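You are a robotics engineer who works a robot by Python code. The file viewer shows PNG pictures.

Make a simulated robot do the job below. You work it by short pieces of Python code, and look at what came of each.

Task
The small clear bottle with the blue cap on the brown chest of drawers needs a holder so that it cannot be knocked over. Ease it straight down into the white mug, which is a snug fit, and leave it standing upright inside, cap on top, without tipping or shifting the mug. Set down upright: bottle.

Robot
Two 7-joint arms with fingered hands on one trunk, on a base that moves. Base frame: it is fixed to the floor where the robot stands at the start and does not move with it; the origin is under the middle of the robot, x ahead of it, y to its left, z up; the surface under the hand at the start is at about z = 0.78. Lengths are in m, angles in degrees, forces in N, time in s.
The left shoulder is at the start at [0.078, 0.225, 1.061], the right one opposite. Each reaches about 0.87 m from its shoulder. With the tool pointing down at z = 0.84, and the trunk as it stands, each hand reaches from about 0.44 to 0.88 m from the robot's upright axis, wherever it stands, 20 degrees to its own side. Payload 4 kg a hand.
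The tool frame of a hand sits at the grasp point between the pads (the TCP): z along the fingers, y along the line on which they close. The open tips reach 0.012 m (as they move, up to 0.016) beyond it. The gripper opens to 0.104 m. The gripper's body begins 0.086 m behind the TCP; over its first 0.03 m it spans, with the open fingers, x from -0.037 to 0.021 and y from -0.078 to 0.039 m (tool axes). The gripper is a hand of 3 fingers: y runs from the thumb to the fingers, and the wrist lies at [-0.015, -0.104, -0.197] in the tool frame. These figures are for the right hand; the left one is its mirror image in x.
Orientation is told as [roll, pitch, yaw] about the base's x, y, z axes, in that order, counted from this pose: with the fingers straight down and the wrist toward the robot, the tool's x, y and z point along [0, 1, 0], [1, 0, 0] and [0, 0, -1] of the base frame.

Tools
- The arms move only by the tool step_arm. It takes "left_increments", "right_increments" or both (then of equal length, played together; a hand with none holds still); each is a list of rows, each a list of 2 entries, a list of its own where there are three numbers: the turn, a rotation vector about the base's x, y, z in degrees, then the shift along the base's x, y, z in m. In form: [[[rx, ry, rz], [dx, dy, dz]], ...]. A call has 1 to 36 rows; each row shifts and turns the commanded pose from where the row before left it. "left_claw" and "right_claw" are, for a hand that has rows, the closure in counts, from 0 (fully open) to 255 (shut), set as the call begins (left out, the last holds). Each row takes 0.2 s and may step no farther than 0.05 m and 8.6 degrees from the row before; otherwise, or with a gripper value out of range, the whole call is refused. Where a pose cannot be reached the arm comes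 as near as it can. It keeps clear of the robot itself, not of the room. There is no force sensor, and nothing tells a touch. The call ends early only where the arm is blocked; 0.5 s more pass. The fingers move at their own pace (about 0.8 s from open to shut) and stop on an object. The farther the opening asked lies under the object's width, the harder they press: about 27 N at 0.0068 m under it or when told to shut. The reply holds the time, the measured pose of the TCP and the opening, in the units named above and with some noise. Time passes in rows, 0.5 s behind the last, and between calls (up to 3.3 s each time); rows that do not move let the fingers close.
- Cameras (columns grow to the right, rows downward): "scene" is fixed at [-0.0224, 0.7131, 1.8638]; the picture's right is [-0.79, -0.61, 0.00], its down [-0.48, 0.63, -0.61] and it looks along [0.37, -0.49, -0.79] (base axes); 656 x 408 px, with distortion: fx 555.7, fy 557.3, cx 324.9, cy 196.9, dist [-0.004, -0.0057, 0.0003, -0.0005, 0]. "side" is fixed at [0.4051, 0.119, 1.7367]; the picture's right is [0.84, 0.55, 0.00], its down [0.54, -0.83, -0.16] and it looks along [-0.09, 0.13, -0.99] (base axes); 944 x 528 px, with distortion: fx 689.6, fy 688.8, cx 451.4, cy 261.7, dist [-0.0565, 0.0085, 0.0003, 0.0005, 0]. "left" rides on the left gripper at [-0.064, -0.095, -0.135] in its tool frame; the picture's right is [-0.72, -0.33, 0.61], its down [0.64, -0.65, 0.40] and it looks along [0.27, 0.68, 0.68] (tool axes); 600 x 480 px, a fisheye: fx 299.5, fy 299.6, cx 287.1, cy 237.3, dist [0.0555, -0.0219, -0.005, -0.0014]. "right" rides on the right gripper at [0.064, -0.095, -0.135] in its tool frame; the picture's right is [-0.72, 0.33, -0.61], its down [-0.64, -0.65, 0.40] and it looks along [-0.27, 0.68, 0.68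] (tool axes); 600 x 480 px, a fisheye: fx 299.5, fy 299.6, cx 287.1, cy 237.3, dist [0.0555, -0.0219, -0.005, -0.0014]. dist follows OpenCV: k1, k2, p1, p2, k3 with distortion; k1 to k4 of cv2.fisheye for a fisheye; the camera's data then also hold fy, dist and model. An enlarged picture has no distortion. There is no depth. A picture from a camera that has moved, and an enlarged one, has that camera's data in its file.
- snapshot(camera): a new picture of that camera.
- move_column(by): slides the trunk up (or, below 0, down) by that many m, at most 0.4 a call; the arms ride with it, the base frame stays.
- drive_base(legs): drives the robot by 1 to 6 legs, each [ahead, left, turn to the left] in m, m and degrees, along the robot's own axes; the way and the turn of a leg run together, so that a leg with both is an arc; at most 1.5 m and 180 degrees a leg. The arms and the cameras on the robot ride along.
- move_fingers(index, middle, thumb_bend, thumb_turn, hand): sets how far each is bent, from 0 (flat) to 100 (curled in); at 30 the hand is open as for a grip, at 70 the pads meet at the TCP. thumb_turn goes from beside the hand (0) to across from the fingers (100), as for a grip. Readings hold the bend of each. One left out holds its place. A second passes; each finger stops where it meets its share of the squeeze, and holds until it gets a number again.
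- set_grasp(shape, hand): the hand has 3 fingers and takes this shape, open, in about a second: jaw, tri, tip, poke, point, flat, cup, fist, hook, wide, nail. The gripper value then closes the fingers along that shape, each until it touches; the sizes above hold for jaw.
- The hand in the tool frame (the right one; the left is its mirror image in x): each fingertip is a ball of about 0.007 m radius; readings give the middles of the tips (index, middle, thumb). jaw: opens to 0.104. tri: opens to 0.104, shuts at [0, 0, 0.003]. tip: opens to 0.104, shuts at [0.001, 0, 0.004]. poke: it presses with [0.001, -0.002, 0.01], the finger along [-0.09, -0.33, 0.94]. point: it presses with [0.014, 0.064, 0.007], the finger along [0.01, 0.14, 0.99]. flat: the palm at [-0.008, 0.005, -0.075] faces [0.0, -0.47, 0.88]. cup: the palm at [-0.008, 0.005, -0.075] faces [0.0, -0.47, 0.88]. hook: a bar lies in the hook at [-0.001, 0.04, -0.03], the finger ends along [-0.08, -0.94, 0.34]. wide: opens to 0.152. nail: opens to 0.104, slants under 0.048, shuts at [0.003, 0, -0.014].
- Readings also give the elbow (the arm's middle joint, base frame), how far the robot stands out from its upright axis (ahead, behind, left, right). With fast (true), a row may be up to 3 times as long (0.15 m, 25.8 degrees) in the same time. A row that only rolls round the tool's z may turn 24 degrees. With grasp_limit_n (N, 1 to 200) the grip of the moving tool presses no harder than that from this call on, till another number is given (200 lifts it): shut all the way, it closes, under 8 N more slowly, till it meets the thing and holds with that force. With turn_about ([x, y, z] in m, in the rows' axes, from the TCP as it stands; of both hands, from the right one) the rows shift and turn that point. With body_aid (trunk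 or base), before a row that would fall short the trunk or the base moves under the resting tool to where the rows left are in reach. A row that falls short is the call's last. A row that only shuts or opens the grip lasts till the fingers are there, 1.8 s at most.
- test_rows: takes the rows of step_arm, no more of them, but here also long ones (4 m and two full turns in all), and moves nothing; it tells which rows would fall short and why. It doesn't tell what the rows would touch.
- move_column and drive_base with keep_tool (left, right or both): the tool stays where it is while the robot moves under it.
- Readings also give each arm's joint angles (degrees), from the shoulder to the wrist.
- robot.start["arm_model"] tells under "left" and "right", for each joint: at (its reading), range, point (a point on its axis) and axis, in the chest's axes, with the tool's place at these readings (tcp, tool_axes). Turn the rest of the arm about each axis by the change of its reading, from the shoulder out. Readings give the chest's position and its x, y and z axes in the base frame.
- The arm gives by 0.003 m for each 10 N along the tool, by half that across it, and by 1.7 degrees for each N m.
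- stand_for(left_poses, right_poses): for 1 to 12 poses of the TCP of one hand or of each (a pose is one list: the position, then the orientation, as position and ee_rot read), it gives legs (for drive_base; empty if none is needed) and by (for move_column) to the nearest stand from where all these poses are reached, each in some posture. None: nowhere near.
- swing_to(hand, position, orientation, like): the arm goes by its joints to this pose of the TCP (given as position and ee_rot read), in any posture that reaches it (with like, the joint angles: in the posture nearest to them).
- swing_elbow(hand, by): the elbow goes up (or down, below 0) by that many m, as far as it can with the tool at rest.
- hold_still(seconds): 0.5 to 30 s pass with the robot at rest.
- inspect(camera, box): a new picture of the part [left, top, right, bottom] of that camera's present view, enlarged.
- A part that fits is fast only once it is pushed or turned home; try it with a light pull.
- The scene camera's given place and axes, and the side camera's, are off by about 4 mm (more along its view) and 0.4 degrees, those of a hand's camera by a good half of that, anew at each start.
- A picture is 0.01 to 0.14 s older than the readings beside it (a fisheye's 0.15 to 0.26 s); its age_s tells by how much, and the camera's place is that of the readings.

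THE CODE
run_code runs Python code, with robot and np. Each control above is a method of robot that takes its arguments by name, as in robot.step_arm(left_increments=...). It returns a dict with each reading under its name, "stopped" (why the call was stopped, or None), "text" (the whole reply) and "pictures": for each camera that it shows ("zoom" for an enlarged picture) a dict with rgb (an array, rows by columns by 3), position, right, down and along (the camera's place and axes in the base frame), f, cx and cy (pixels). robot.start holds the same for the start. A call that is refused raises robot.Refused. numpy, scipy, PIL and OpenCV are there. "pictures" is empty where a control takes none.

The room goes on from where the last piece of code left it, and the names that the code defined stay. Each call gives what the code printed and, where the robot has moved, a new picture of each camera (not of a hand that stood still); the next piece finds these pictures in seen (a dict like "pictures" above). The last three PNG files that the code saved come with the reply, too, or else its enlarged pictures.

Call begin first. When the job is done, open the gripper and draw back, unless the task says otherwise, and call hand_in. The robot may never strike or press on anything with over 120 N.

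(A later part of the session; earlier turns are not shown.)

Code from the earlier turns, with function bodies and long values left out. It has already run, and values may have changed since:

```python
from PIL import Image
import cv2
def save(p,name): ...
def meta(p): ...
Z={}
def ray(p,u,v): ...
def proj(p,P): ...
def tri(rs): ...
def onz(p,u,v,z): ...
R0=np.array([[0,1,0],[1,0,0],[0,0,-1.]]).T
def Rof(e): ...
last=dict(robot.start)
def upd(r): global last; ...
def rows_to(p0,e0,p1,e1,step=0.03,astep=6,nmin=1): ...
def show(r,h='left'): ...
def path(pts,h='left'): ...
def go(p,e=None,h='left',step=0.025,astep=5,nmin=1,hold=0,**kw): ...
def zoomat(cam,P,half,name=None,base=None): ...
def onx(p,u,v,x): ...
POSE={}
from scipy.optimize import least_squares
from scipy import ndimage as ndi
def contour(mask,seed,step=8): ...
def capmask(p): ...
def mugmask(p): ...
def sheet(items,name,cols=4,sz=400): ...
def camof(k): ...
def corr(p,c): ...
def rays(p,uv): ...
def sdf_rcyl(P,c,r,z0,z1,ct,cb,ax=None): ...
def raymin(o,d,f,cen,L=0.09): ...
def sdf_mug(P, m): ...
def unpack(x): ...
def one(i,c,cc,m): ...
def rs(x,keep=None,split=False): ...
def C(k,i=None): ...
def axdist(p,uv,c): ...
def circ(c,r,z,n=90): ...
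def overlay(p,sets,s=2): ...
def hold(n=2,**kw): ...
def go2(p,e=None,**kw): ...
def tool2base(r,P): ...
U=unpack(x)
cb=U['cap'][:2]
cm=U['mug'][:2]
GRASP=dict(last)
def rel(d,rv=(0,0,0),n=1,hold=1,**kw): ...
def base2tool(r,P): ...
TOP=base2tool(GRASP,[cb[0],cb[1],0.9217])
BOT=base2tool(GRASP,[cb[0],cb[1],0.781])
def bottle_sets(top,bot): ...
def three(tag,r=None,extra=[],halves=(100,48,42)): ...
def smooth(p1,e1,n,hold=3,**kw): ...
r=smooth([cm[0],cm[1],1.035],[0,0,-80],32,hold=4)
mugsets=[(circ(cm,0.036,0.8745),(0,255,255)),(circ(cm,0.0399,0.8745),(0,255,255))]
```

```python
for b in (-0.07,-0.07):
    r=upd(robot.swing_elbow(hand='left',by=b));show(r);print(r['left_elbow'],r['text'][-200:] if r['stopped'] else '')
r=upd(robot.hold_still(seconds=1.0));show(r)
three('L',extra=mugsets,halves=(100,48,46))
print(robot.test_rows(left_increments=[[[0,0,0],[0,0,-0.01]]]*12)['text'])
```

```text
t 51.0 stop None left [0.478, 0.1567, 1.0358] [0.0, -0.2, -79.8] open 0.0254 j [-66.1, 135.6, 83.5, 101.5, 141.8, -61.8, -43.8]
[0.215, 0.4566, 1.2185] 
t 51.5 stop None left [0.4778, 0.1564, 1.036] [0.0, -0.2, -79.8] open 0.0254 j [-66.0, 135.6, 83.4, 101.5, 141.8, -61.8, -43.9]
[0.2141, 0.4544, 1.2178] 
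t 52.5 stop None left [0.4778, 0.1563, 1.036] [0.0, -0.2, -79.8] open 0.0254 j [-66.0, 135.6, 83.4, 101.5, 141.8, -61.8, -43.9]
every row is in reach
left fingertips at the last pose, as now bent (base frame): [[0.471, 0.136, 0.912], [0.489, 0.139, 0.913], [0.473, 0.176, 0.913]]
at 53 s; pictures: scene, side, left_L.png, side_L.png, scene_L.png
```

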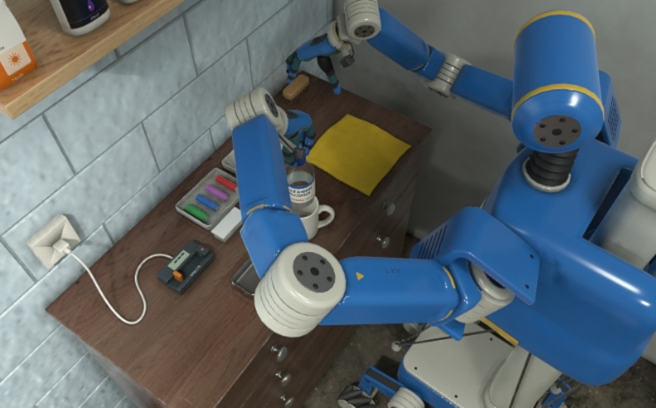

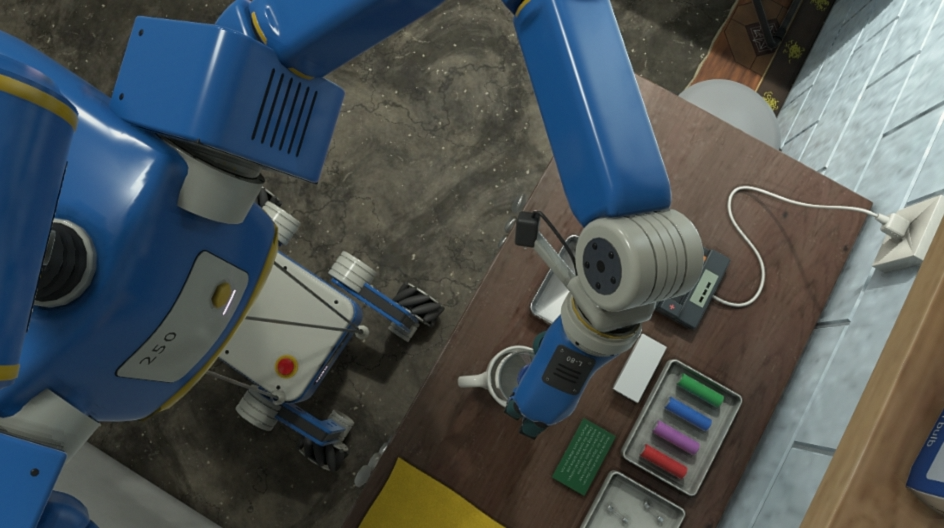

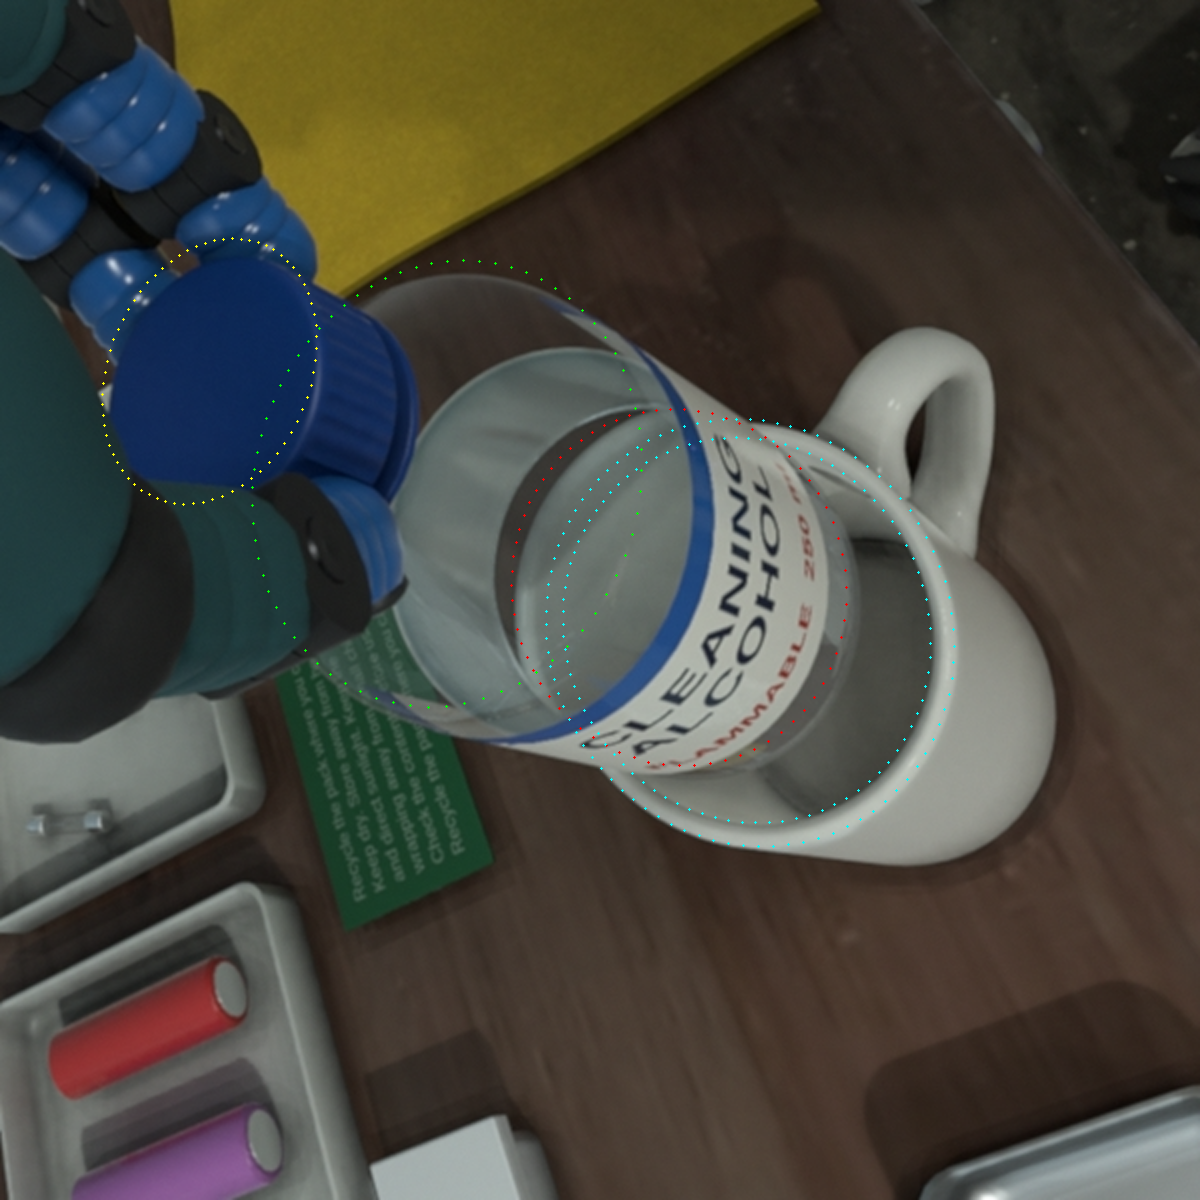

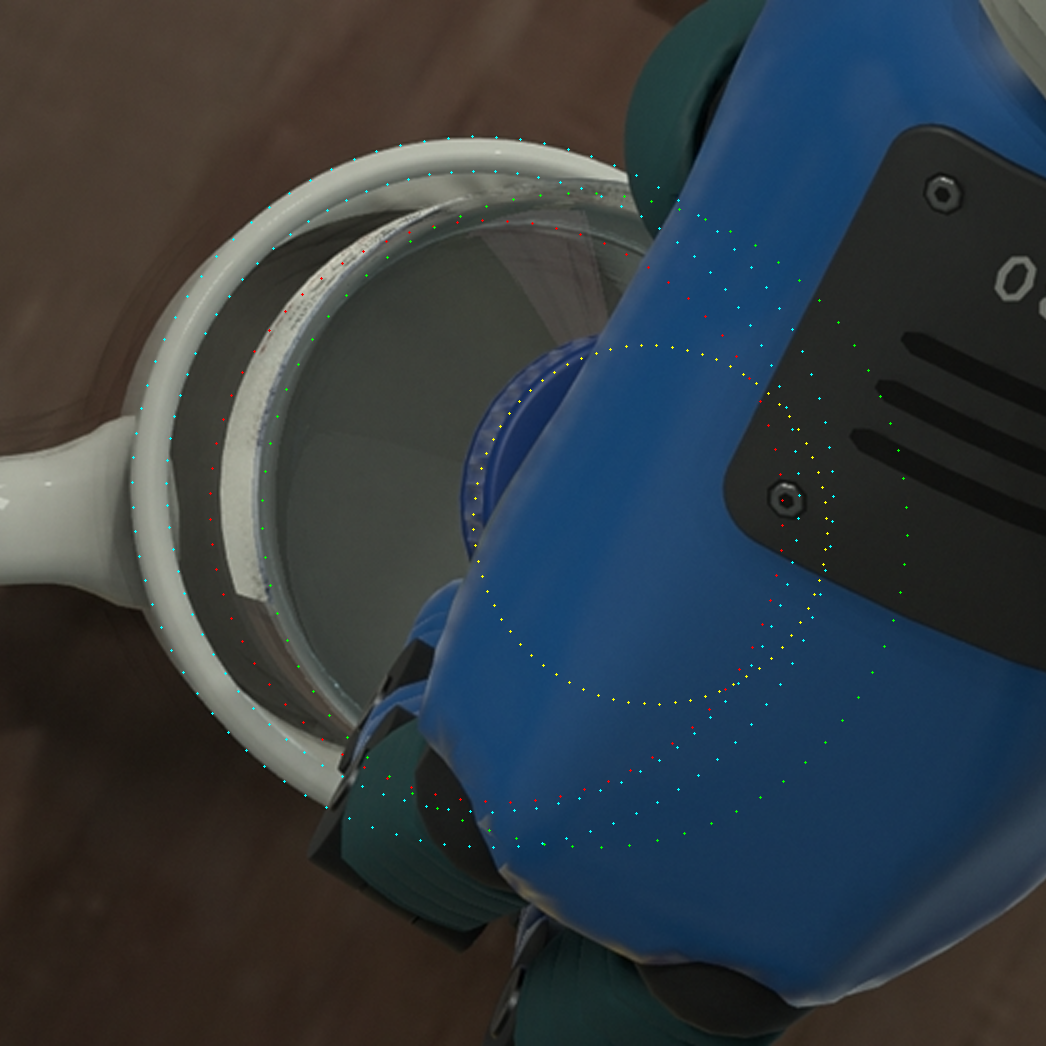

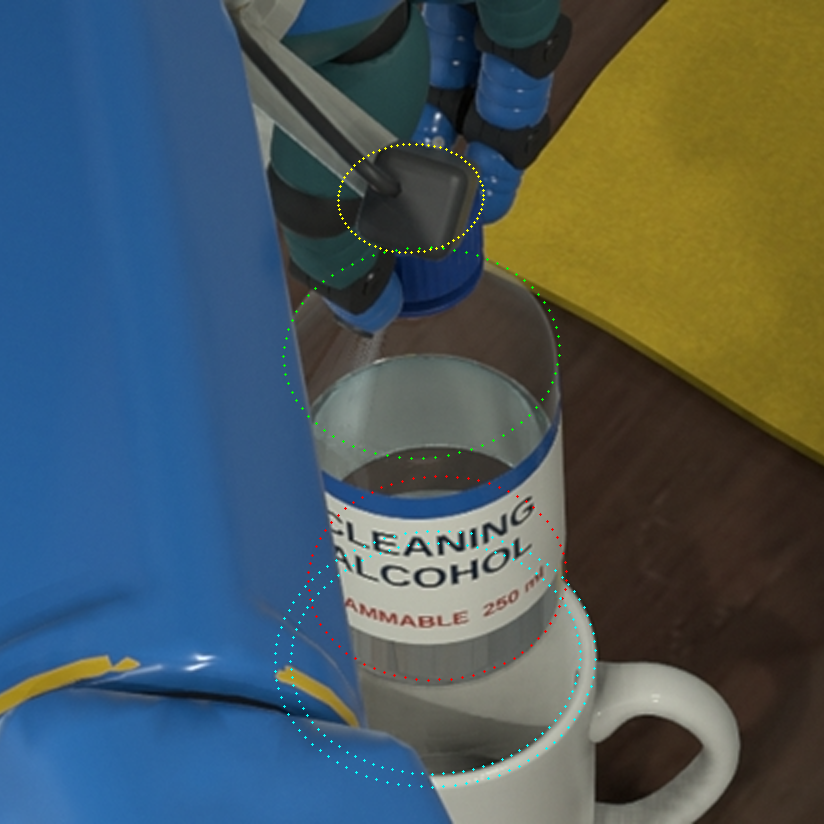

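```python
def frame(bot,ax):
    ax=ax/np.linalg.norm(ax);e1=np.cross([0,1,0],ax);e1/=np.linalg.norm(e1);return e1,np.cross(ax,e1),ax
def ring(bot,ax,r,h,a):
    e1,e2,ax=frame(bot,ax);n=np.outer(np.cos(a),e1)+np.outer(np.sin(a),e2)
    return bot+ax*h+r*n,n
def unwrap(p,bot,ax,r=0.032,h0=-0.005,h1=0.09):
    a=np.radians(np.arange(0,360,0.5));hs=np.arange(h1,h0,-0.00025)
    P=np.concatenate([ring(bot,ax,r,h,a)[0] for h in hs]);uv=proj(p,P).reshape(len(hs),len(a),2).astype(np.float32)
    im=cv2.remap(p['rgb'],uv[...,0],uv[...,1],cv2.INTER_LINEAR)
    Q,n=ring(bot,ax,r,0.04,a);d=p['position']-Q;vis=(d*n).sum(1)/np.linalg.norm(d,axis=1)>0.05
    im[:,~vis]=0
    for hh in np.arange(0,0.09,0.01): im[int(round((h1-hh)/0.00025)),::6]=(255,0,0)
    return im
b0=np.array([cb[0],cb[1],0.781]);up=np.array([0,0,1.])
ims=[unwrap(C(k),b0,up) for k in('L3b','scene_b2','side_b2')]
rL=POSE['L'];top,bot=tool2base(rL,TOP),tool2base(rL,BOT);print(top,bot)
ims2=[unwrap(corr(Z[c+'_L'],U[c]),bot,top-bot) for c in('left','scene','side')]
Image.fromarray(np.hstack([np.vstack(ims),np.vstack(ims2)])).save('a.png')
```

```text
[0.4774 0.1545 1.0423] [0.477  0.1537 0.9016]
at 53 s; pictures: a.png
```

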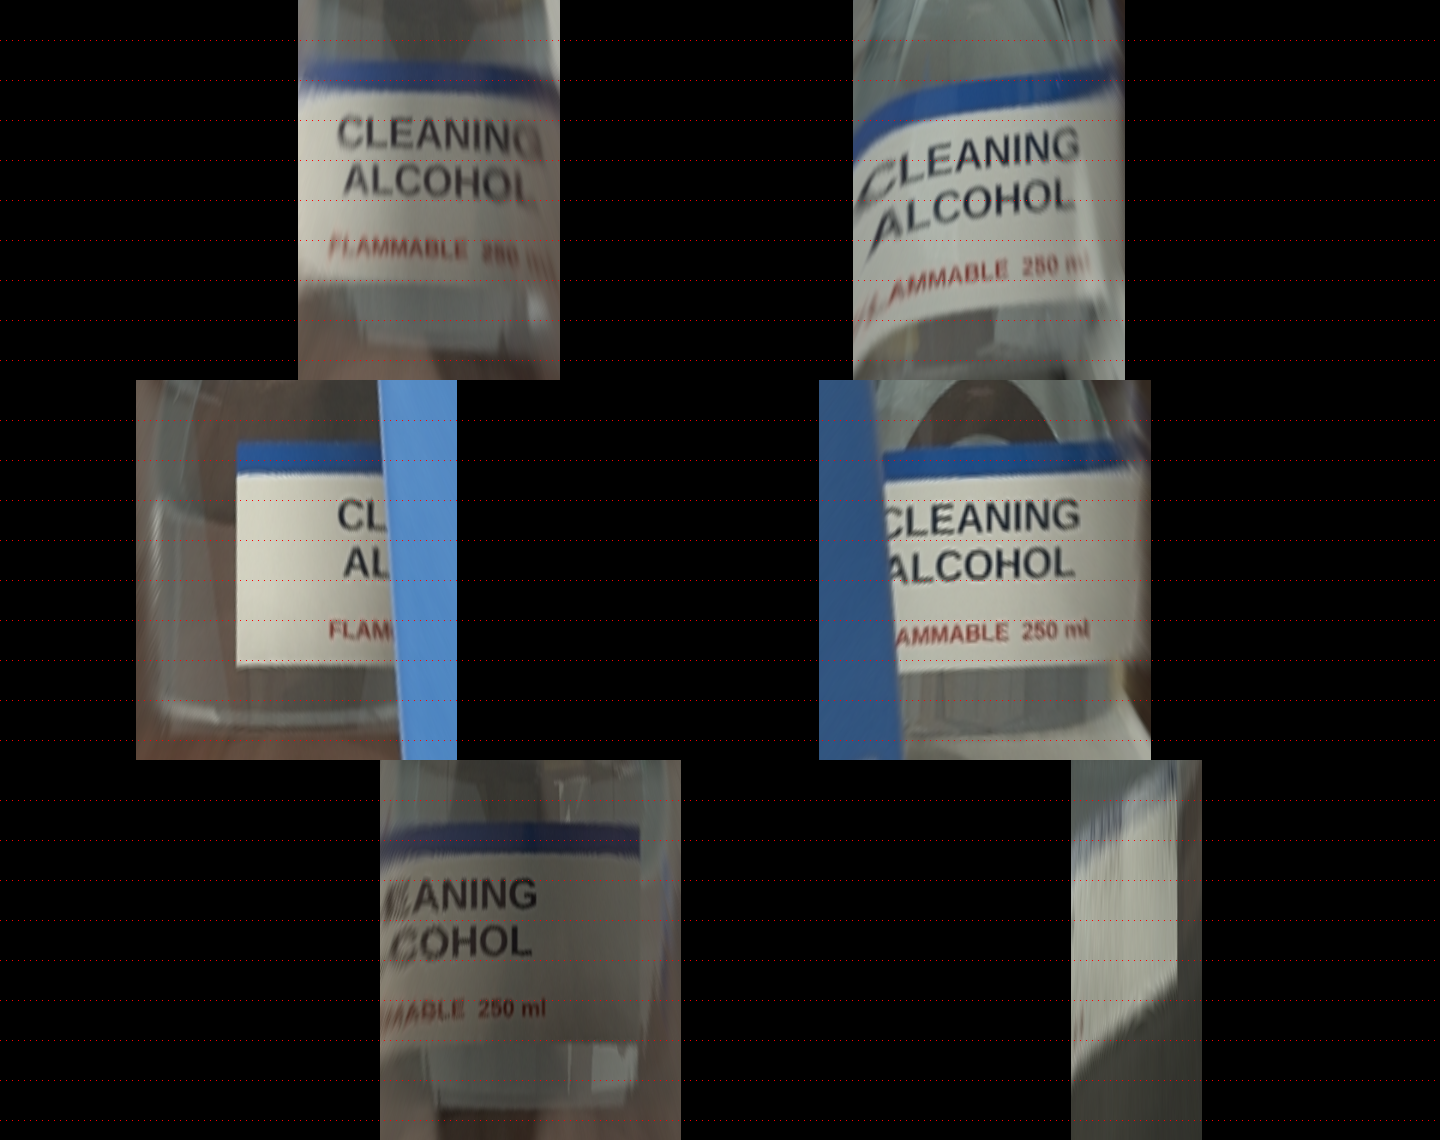

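```python
def edgepts(p,bot,ax,r,h,chan,pol,rng_mm,minvis=0.05,minstr=4,only=None):
    a=np.radians(np.arange(0,360,3.));P,n=ring(bot,ax,r,h,a);d=p['position']-P;dist=np.linalg.norm(d,axis=1)
    vis=(d*n).sum(1)/dist>minvis
    uv=proj(p,P);t=np.roll(uv,-1,0)-np.roll(uv,1,0);t/=np.linalg.norm(t,axis=1)[:,None];nn=np.stack([t[:,1],-t[:,0]],1)
    nn*=np.sign(((proj(p,P+n*0.001)-uv)*nn).sum(1))[:,None]   # outward
    im=cv2.GaussianBlur(p['rgb'].astype(np.float32),(0,0),0.8)
    ch={'blue':im[...,2]-im[...,0],'red':im[...,0],'gray':im.mean(2)}[chan]
    out=[]
    for i in np.where(vis)[0]:
        k=rng_mm*1e-3*p['f']/((P[i]-p['position'])@p['along']);s=np.arange(-k,k,0.25)
        q=uv[i]+np.outer(s,nn[i]);pr=ndi.map_coordinates(ch,[q[:,1],q[:,0]],order=1,mode='nearest');g=np.gradient(pr,s)*pol
        j=np.argmax(g)
        if 0<j<len(s)-1 and g[j]>minstr: out.append(q[j])
    return np.array(out).reshape(-1,2)
def curvedist(p,bot,ax,r,h,pts):
    P,n=ring(bot,ax,r,h,np.radians(np.arange(0,360,1.)));uv=proj(p,P)
    i=np.argmin(((pts[:,None]-uv[None])**2).sum(2),1)
    t=uv[(i+1)%360]-uv[i-1];t/=np.linalg.norm(t,axis=1)[:,None]
    e=pts-uv[i]
    return (e[:,0]*t[:,1]-e[:,1]*t[:,0])*((P[i]-p['position'])@p['along'])/p['f']*1e3
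FE=[('bandtop',0.032,0.0745,'blue',1,0.05),('bandbot',0.032,0.0668,'red',1,0.05),('labbot',0.032,0.0187,'red',-1,0.05),('capring',0.0163,0.1205,'blue',-1,0.1)]
def fitbottle(cams,bot,ax,draw=None,feats=FE):
    ax=ax/np.linalg.norm(ax);y=np.r_[bot*1e3,ax[0]*100,ax[1]*100]
    un=lambda y:(y[:3]*1e-3,np.array([y[3]/100,y[4]/100,1]))
    for rng in (3,2,1.2):
        b,a=un(y);data=[(p,f,edgepts(p,b,a,f[1],f[2],f[3],f[4],rng,f[5])) for p in cams for f in feats]
        data=[d for d in data if len(d[2])]
        s=least_squares(lambda y:np.concatenate([curvedist(p,*un(y),f[1],f[2],pts) for p,f,pts in data]),y,loss='cauchy',f_scale=0.3,diff_step=None);y=s.x
    b,a=un(y);a/=np.linalg.norm(a)
    if draw:
        ims=[]
        for p in cams:
            im=overlay(p,[(ring(b,a,f[1],f[2],np.radians(np.arange(0,360,5.)))[0],(0,255,0)) for f in feats]+mugsets,2)
            for q,f,pts in data:
                if q is p:
                    for u,v in pts: cv2.circle(im,(int(2*u+.5),int(2*v+.5)),2,(255,0,0),-1)
            H,W=im.shape[:2];ims.append(im[:,(W-H)//2:(W+H)//2])
        sheet(ims,draw,cols=len(ims),sz=660)
    print('bot',b,'tilt deg',np.degrees(a[:2]),'top',b+a*0.1407,'n',len(s.fun),'med',np.median(np.abs(s.fun)))
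    return b,a
print('standing check');fitbottle([C('L3b'),C('scene_b2'),C('side_b2')],b0,up)
for tag in 'JKL':
    rr=POSE[tag];top,bot=tool2base(rr,TOP),tool2base(rr,BOT)
    b,a=fitbottle([corr(Z[c+'_'+tag],U[c]) for c in('left','scene','side')],bot+np.array([0,0.002,0]),top-bot,draw='a.png' if tag=='L' else None)
    print(tag,'tool',base2tool(rr,b),base2tool(rr,b+a*0.1407))
print(cm)
```

```text
standing check
bot [0.4309 0.4283 0.7807] tilt deg [-0.1048  0.0684] top [0.4306 0.4285 0.9214] n 461 med 0.09293906942417826
bot [0.4298 0.4291 0.9007] tilt deg [ 0.3148 -0.2632] top [0.4306 0.4284 1.0414] n 389 med 0.16573756048565116
J tool [0.0009 0.0005 0.1347] [ 0.0008  0.0007 -0.006 ]
bot [0.4768 0.1564 0.9031] tilt deg [0.136  0.4014] top [0.4771 0.1574 1.0438] n 312 med 0.17097958437361926
K tool [-0.0011 -0.0008  0.1329] [-0.0006 -0.0013 -0.0078]
bot [0.476  0.1564 0.9047] tilt deg [-0.1563  0.6439] top [0.4756 0.158  1.0454] n 366 med 0.18142445163268464
L tool [-0.0017 -0.0009  0.1313] [-0.0018 -0.002  -0.0094]
[0.4772 0.1561]
at 53 s; pictures: a.png
```

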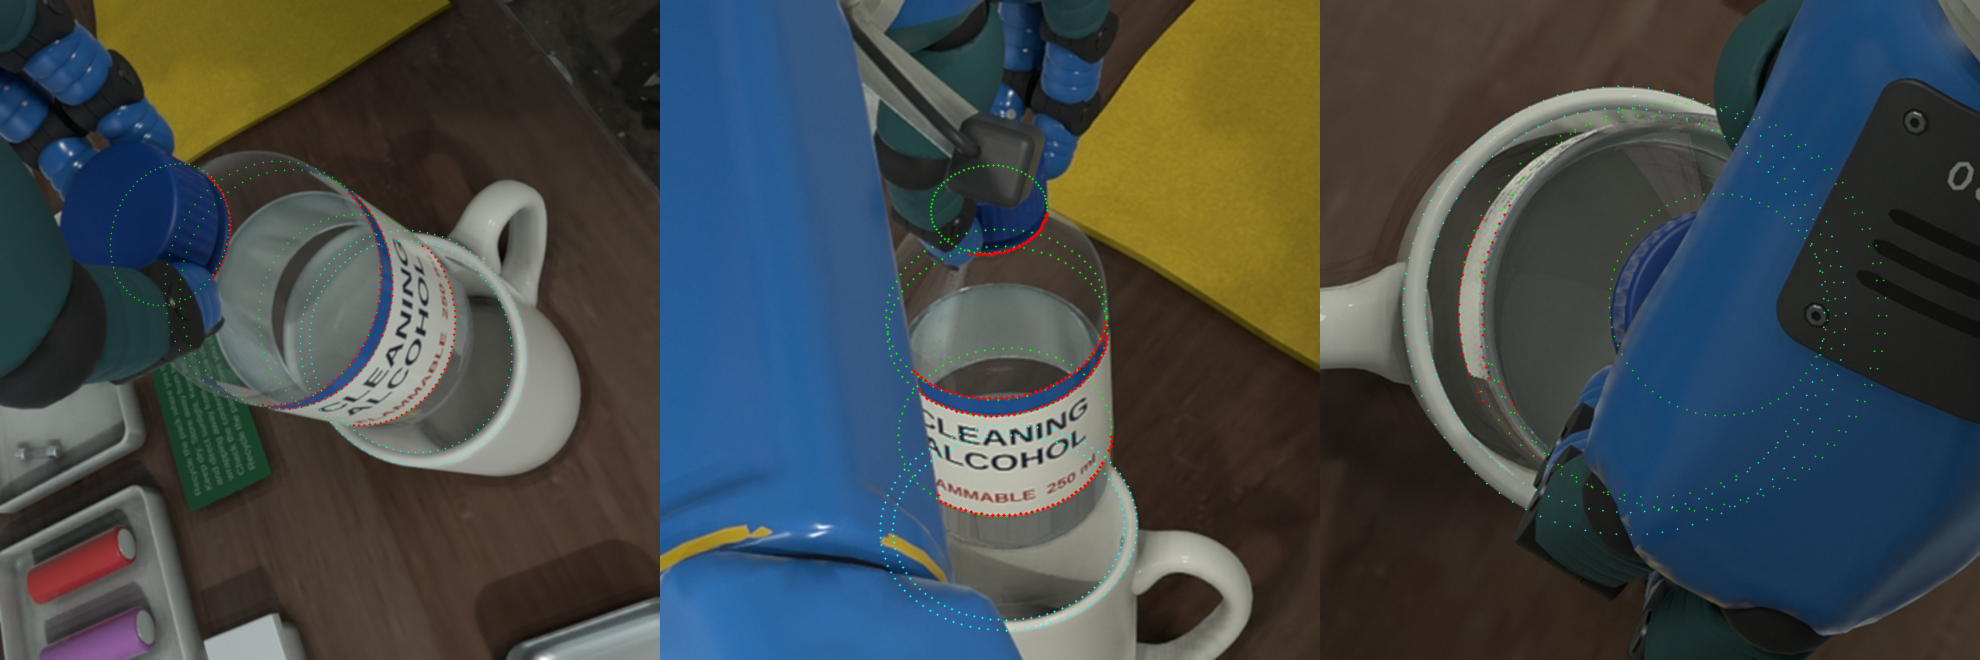

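```python
TOP=np.array([-0.0003,-0.0005,-0.0063]);BOT=np.array([-0.0005,0.0,0.1344])
def check(tag):
    three(tag,extra=mugsets,halves=(100,48,46))
    rr=POSE[tag];top,bot=tool2base(rr,TOP),tool2base(rr,BOT);print('by readings',bot,top)
    return fitbottle([corr(Z[c+'_'+tag],U[c]) for c in('left','scene','side')],bot,top-bot,draw='a.png')
r=rel([0,0,-0.02],n=6,hold=2);print(r['left_fingertips'],r['left_elbow'])
b,a=check('M')
```

```text
t 54.2 stop None left [0.4767, 0.1562, 1.0167] [0.0, -0.2, -79.8] open 0.0249 j [-58.7, 136.1, 71.8, 103.2, 146.5, -57.2, -48.3]
[[-0.0094, 0.0188, 0.0039], [0.0077, 0.0195, 0.004], [-0.0018, -0.0196, 0.0028]] [0.2089, 0.4528, 1.2295]
by readings [0.4763 0.1556 0.8823] [0.4763 0.1567 1.023 ]
bot [0.4742 0.1566 0.8833] tilt deg [1.0673 0.0187] top [0.4769 0.1567 1.0239] n 393 med 0.18214531988632854
at 54 s; pictures: scene, left, side, side_M.png, scene_M.png, a.png
```

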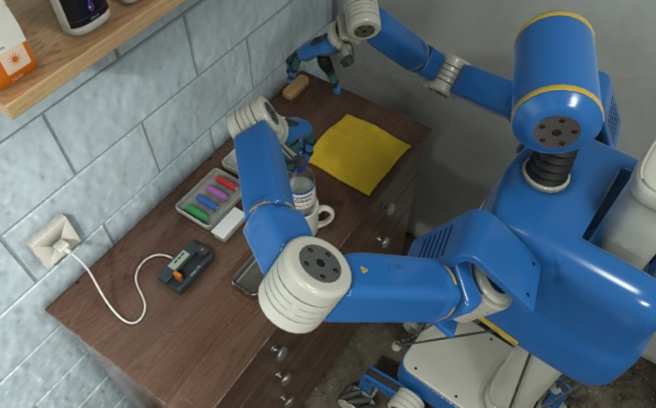

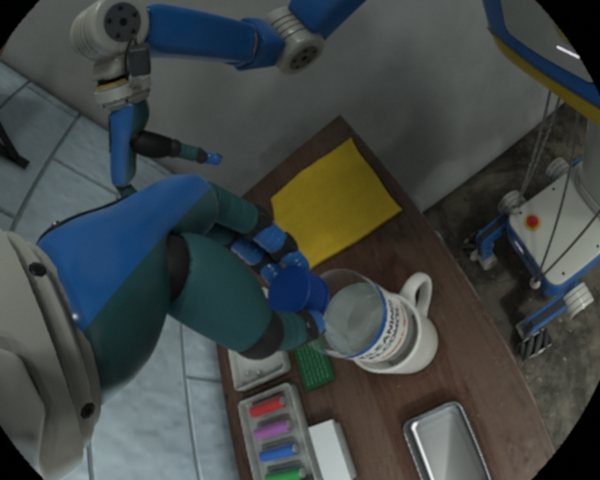

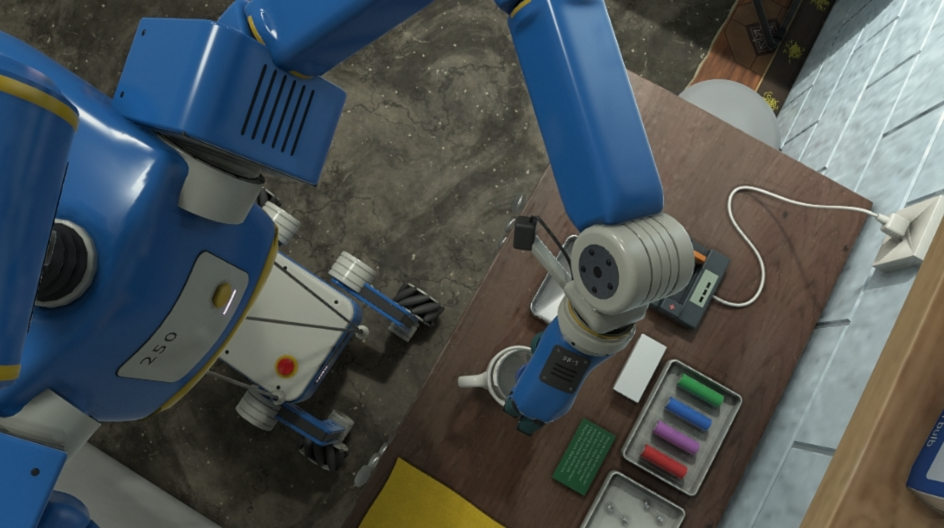

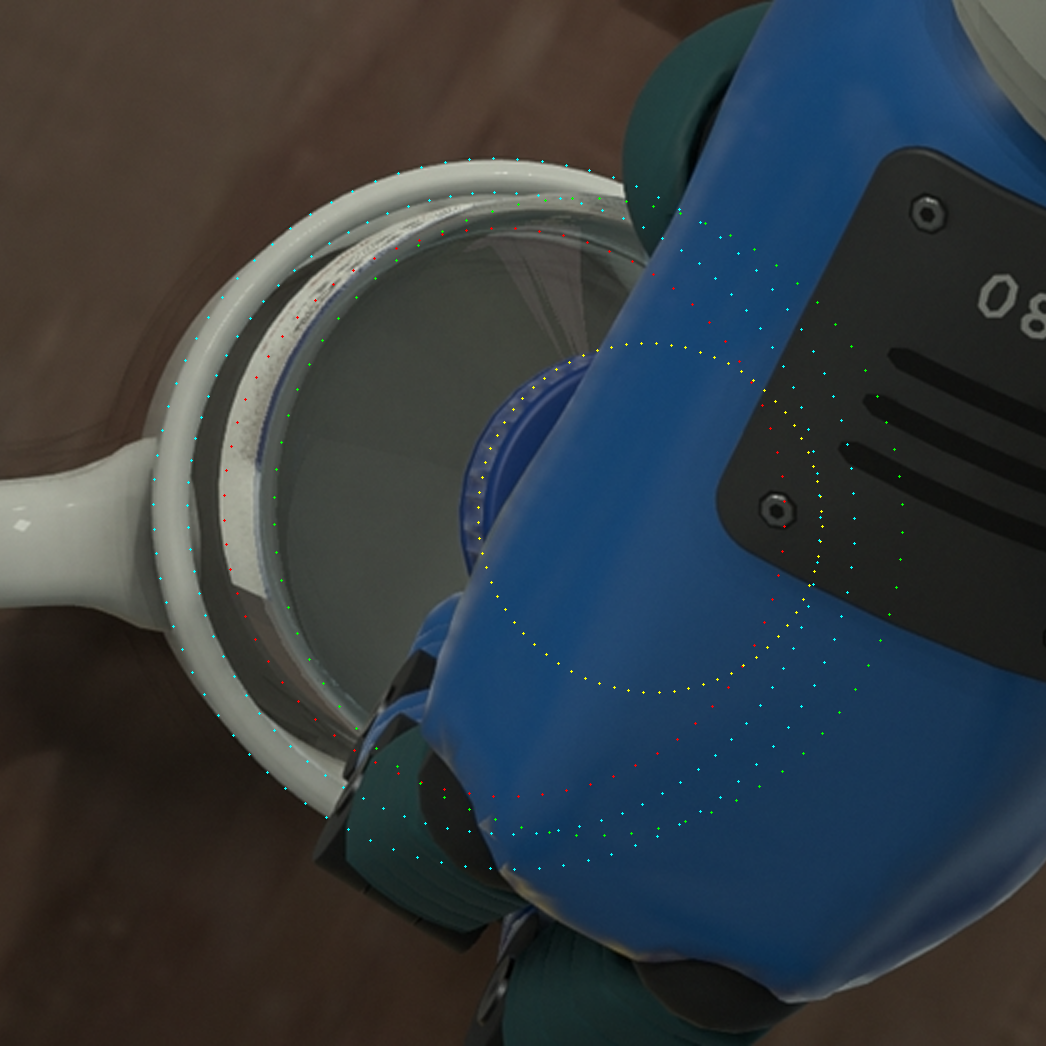

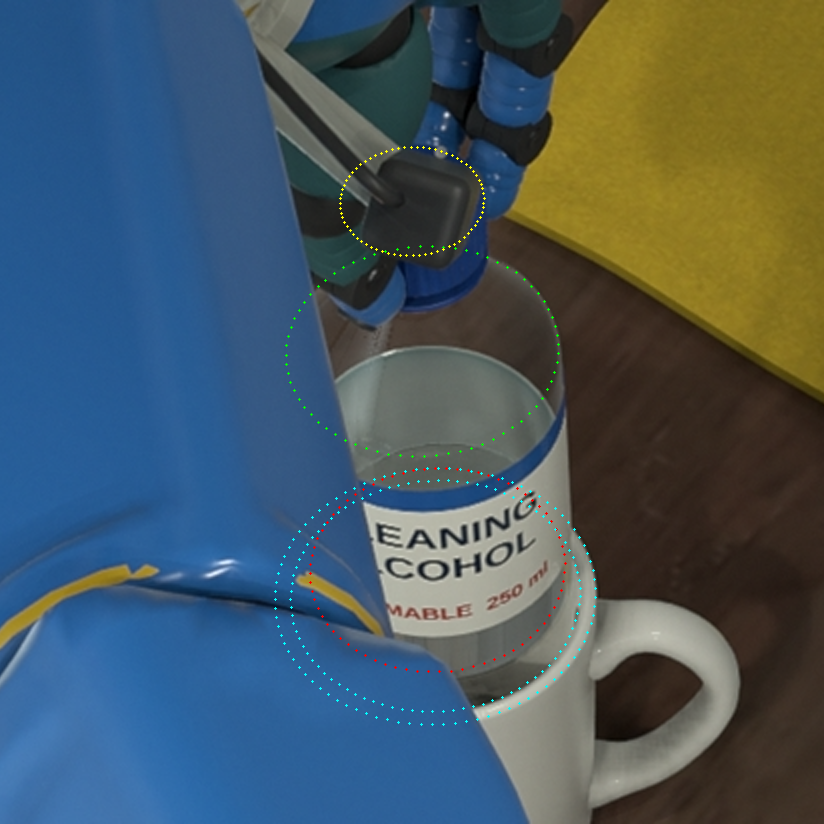

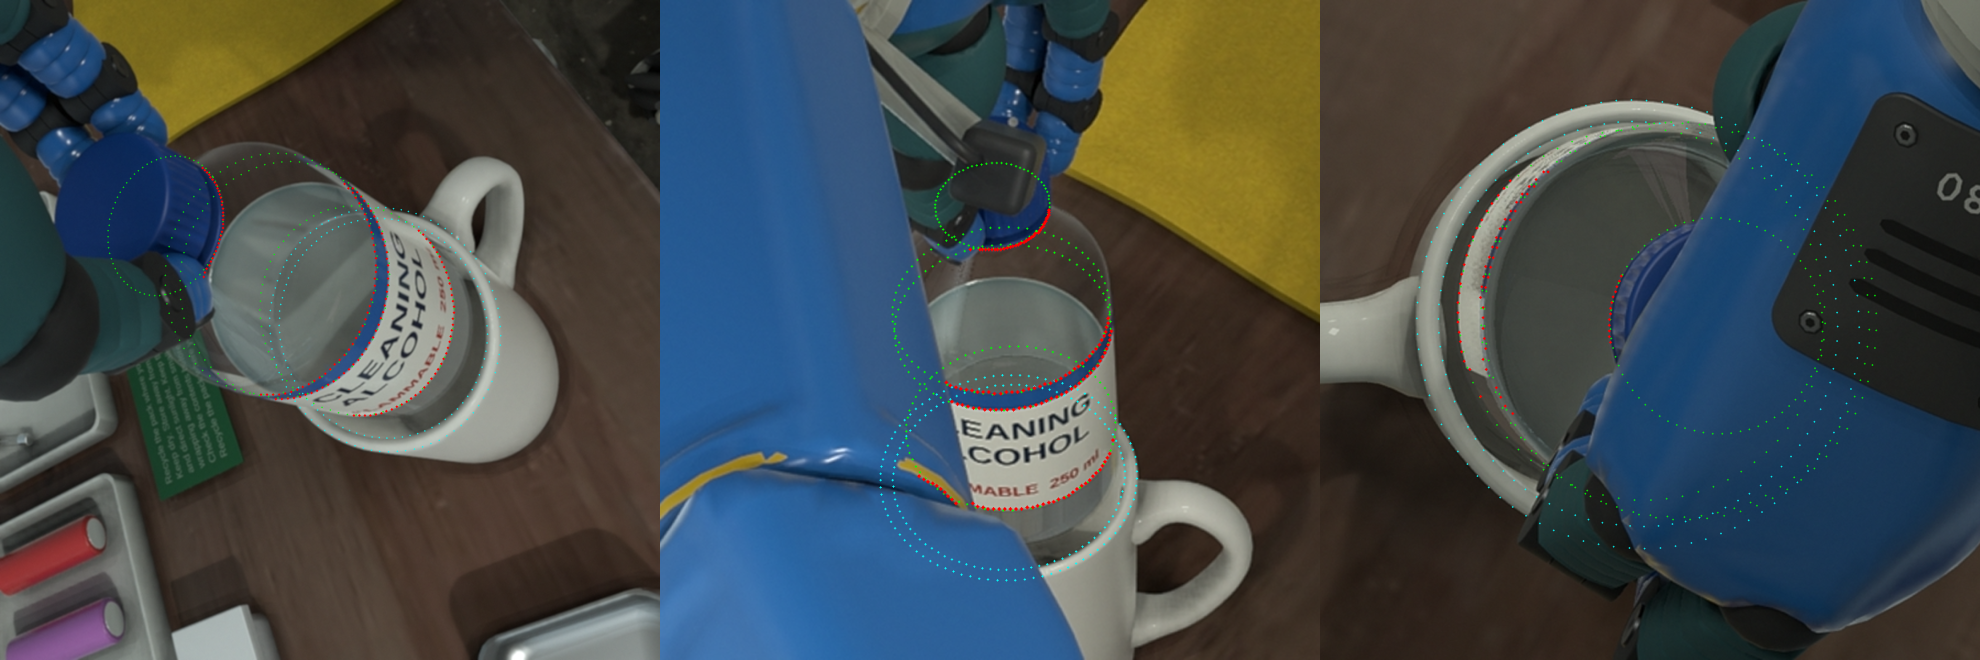

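```python
r=rel([0.0005,-0.0003,0],rv=(0,-0.9,0),n=2,hold=2);print(r['left_fingertips'])
b,a=check('N')
```

```text
t 55.2 stop None left [0.4771, 0.1559, 1.0166] [0.8, -0.6, -80.2] open 0.0249 j [-58.7, 135.8, 71.9, 103.8, 146.1, -56.5, -48.8]
[[-0.0094, 0.0188, 0.0039], [0.0077, 0.0195, 0.004], [-0.0018, -0.0196, 0.0028]]
by readings [0.4787 0.1547 0.8822] [0.4766 0.1564 1.0229]
bot [0.4786 0.1568 0.8817] tilt deg [ 0.0823 -0.0461] top [0.4788 0.1567 1.0224] n 298 med 0.17127528537783526
at 56 s; pictures: scene, side, side_N.png, scene_N.png, a.png
```

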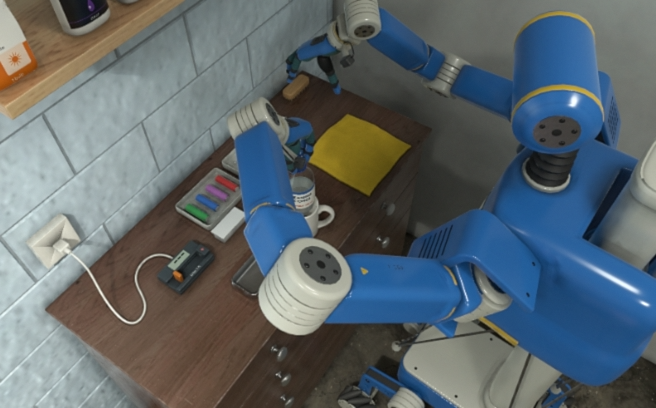

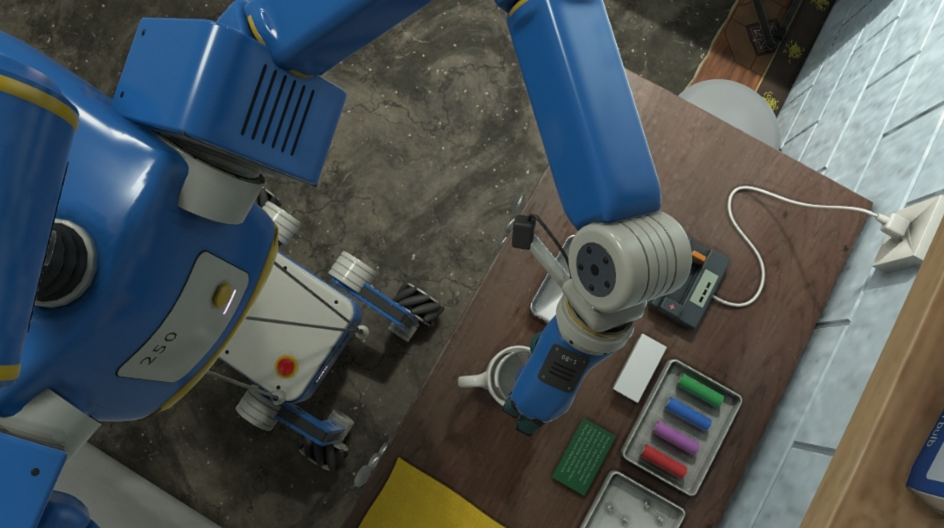

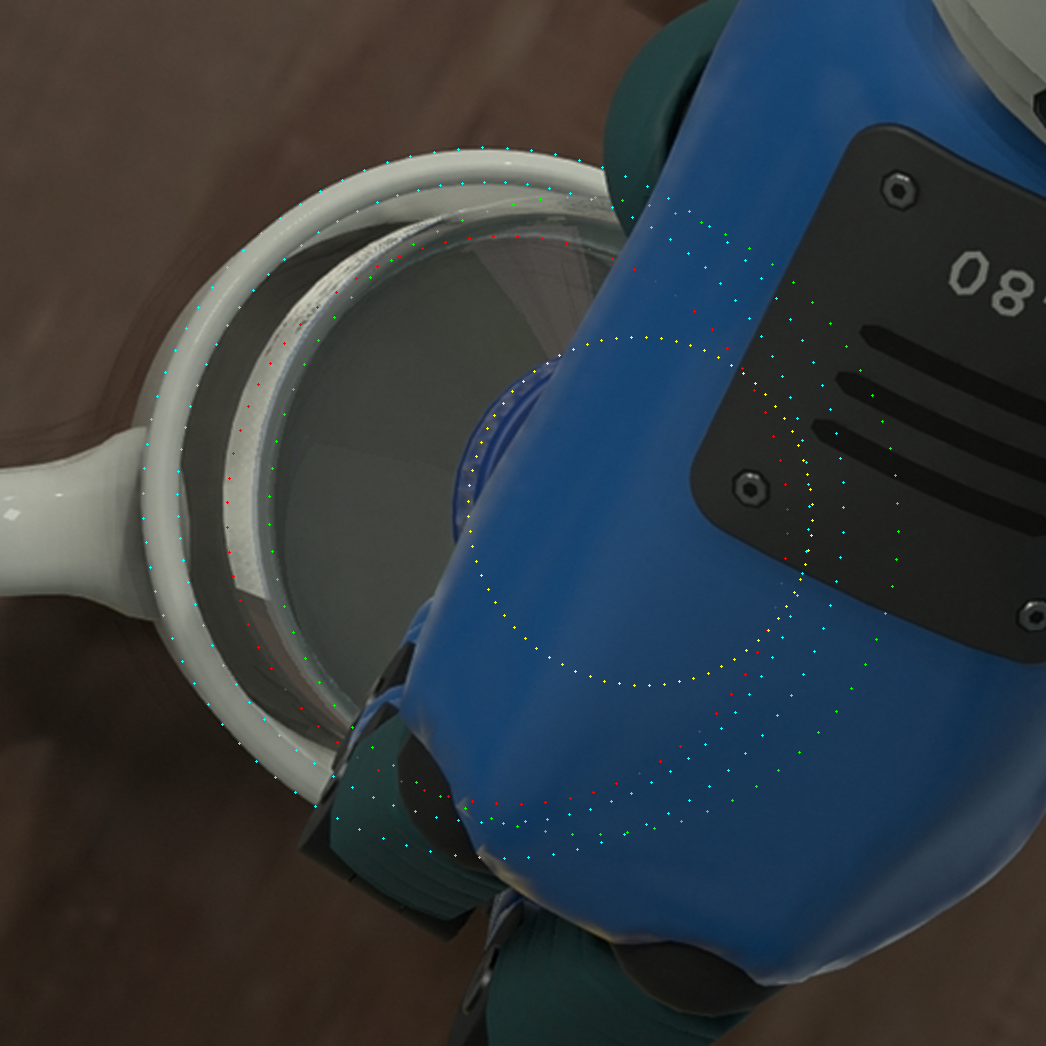

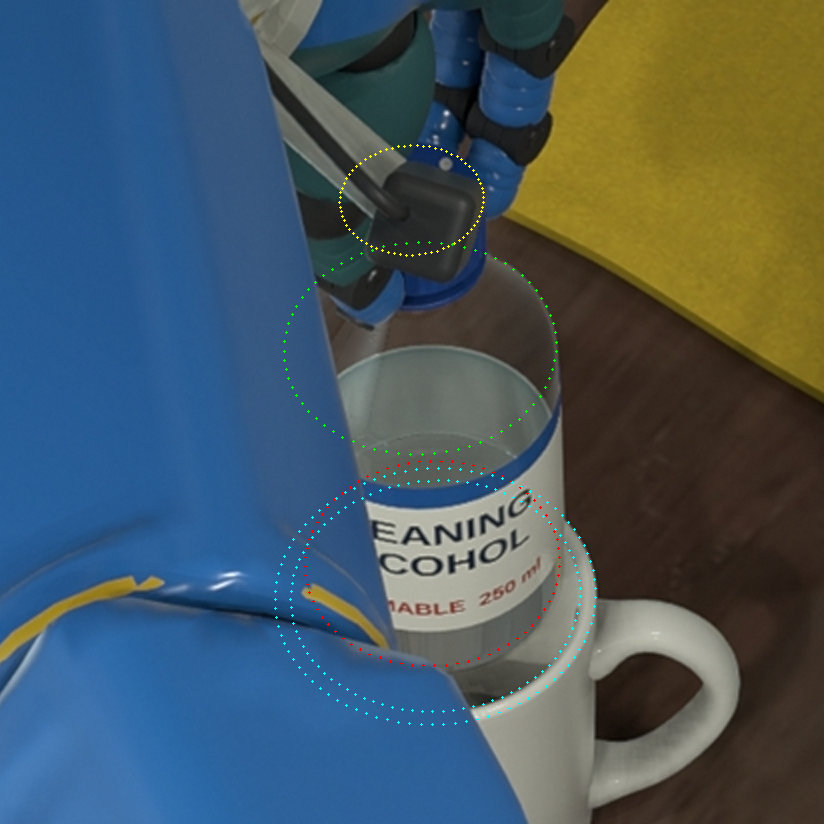

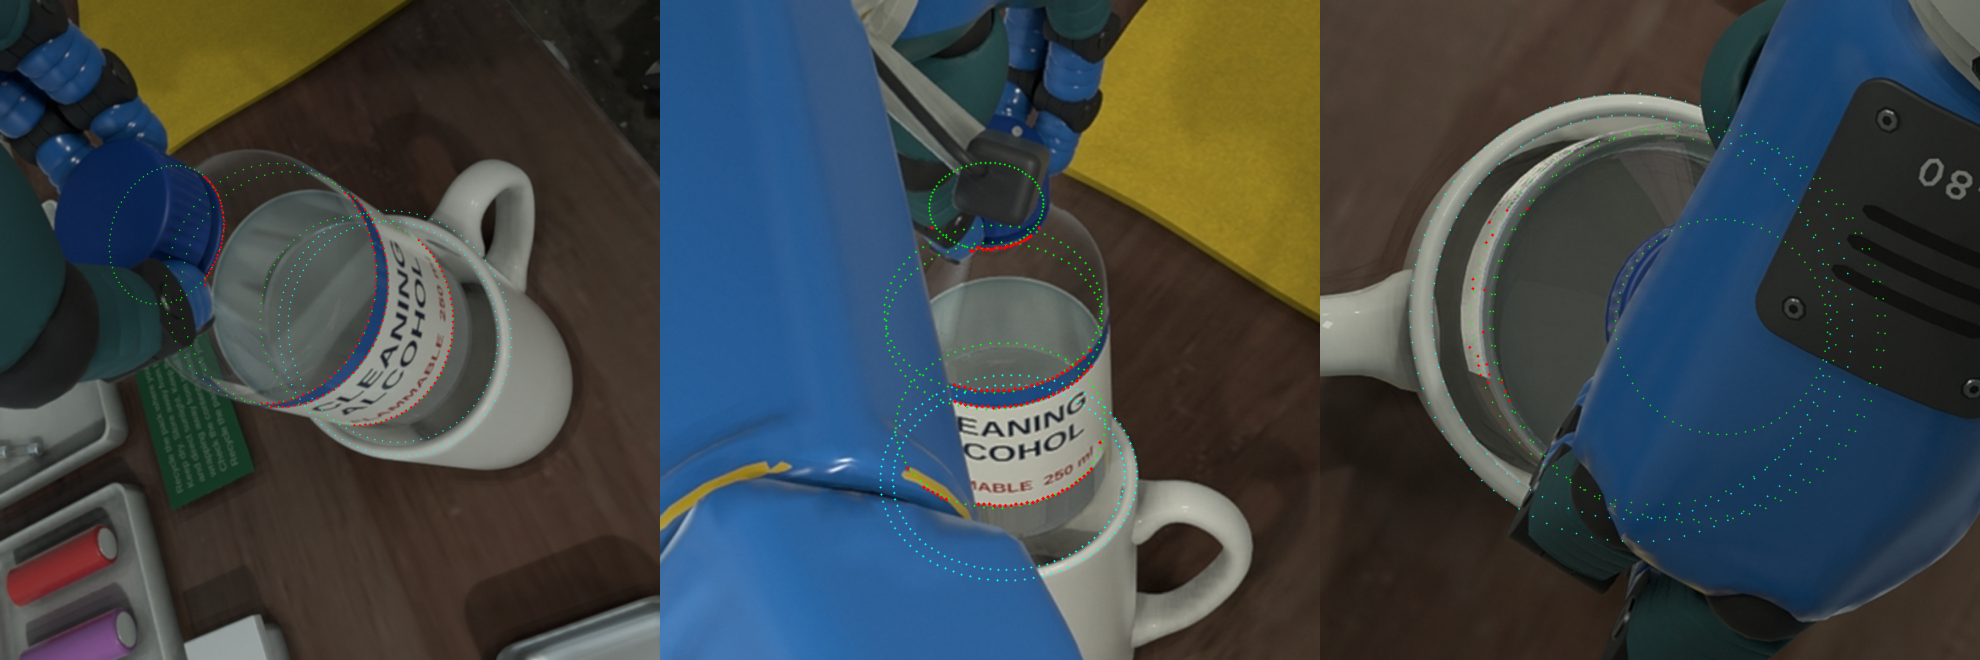

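```python
r=rel([0,0,-0.035],n=12,hold=2);print(r['left_fingertips'])
def reg_left(p):
    # turn the hand camera so that the mug's outline lies where the fixed cameras have it
    c=contour(mugmask(p),proj(p,[cm[0]-0.038,cm[1],0.83])[0],6);m=U['mug']
    def f(w,c):
        o,d=rays(corr(p,np.r_[0,0,0,w,0]),c)
        return np.minimum(raymin(o,d,lambda P:sdf_mug(P,m)[0],np.array([m[0],m[1],0.875])),raymin(o,d,lambda P:sdf_mug(P,m)[1],np.array([m[0],m[1],0.83])))*1e3
    w=np.zeros(2)
    for thr in (2.5,1.0):
        k=np.abs(f(w,c))<thr;w=least_squares(f,w,args=(c[k],),loss='soft_l1',f_scale=0.3,diff_step=None).x
    print('left camera turn',w,k.sum());return corr(p,np.r_[0,0,0,w,0])
three('O',extra=mugsets,halves=(100,48,46))
for tag in 'NO':
    rr=POSE[tag];top,bot=tool2base(rr,TOP),tool2base(rr,BOT);print(tag,'by readings',bot,top)
    pl=reg_left(corr(Z['left_'+tag],U['left']))
    fitbottle([pl]+[corr(Z[c+'_'+tag],U[c]) for c in('scene','side')],bot+[-0.001,0.001,0],top-bot,draw='a.png',feats=FE if tag=='N' else [FE[0],FE[1],FE[3]])
```

```text
t 58.6 stop None left [0.4782, 0.1558, 0.9811] [0.8, -0.6, -80.2] open 0.0248 j [-57.9, 136.7, 65.6, 106.3, 147.5, -50.7, -52.4]
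[[-0.0094, 0.0188, 0.0039], [0.0091, 0.0211, 0.0033], [-0.0018, -0.0196, 0.0028]]
N by readings [0.4787 0.1547 0.8822] [0.4766 0.1564 1.0229]
left camera turn [0.2723 0.0127] 68
bot [0.4777 0.1552 0.8816] tilt deg [0.2936 0.2766] top [0.4784 0.1559 1.0223] n 346 med 0.19684492740180148
O by readings [0.4798 0.1546 0.8467] [0.4777 0.1563 0.9874]
left camera turn [-0.0787 -0.1736] 80
bot [0.4791 0.154  0.8458] tilt deg [-0.3215  0.6764] top [0.4783 0.1557 0.9865] n 240 med 0.19691979092771061
at 59 s; pictures: scene, left, side, side_O.png, scene_O.png, a.png
```

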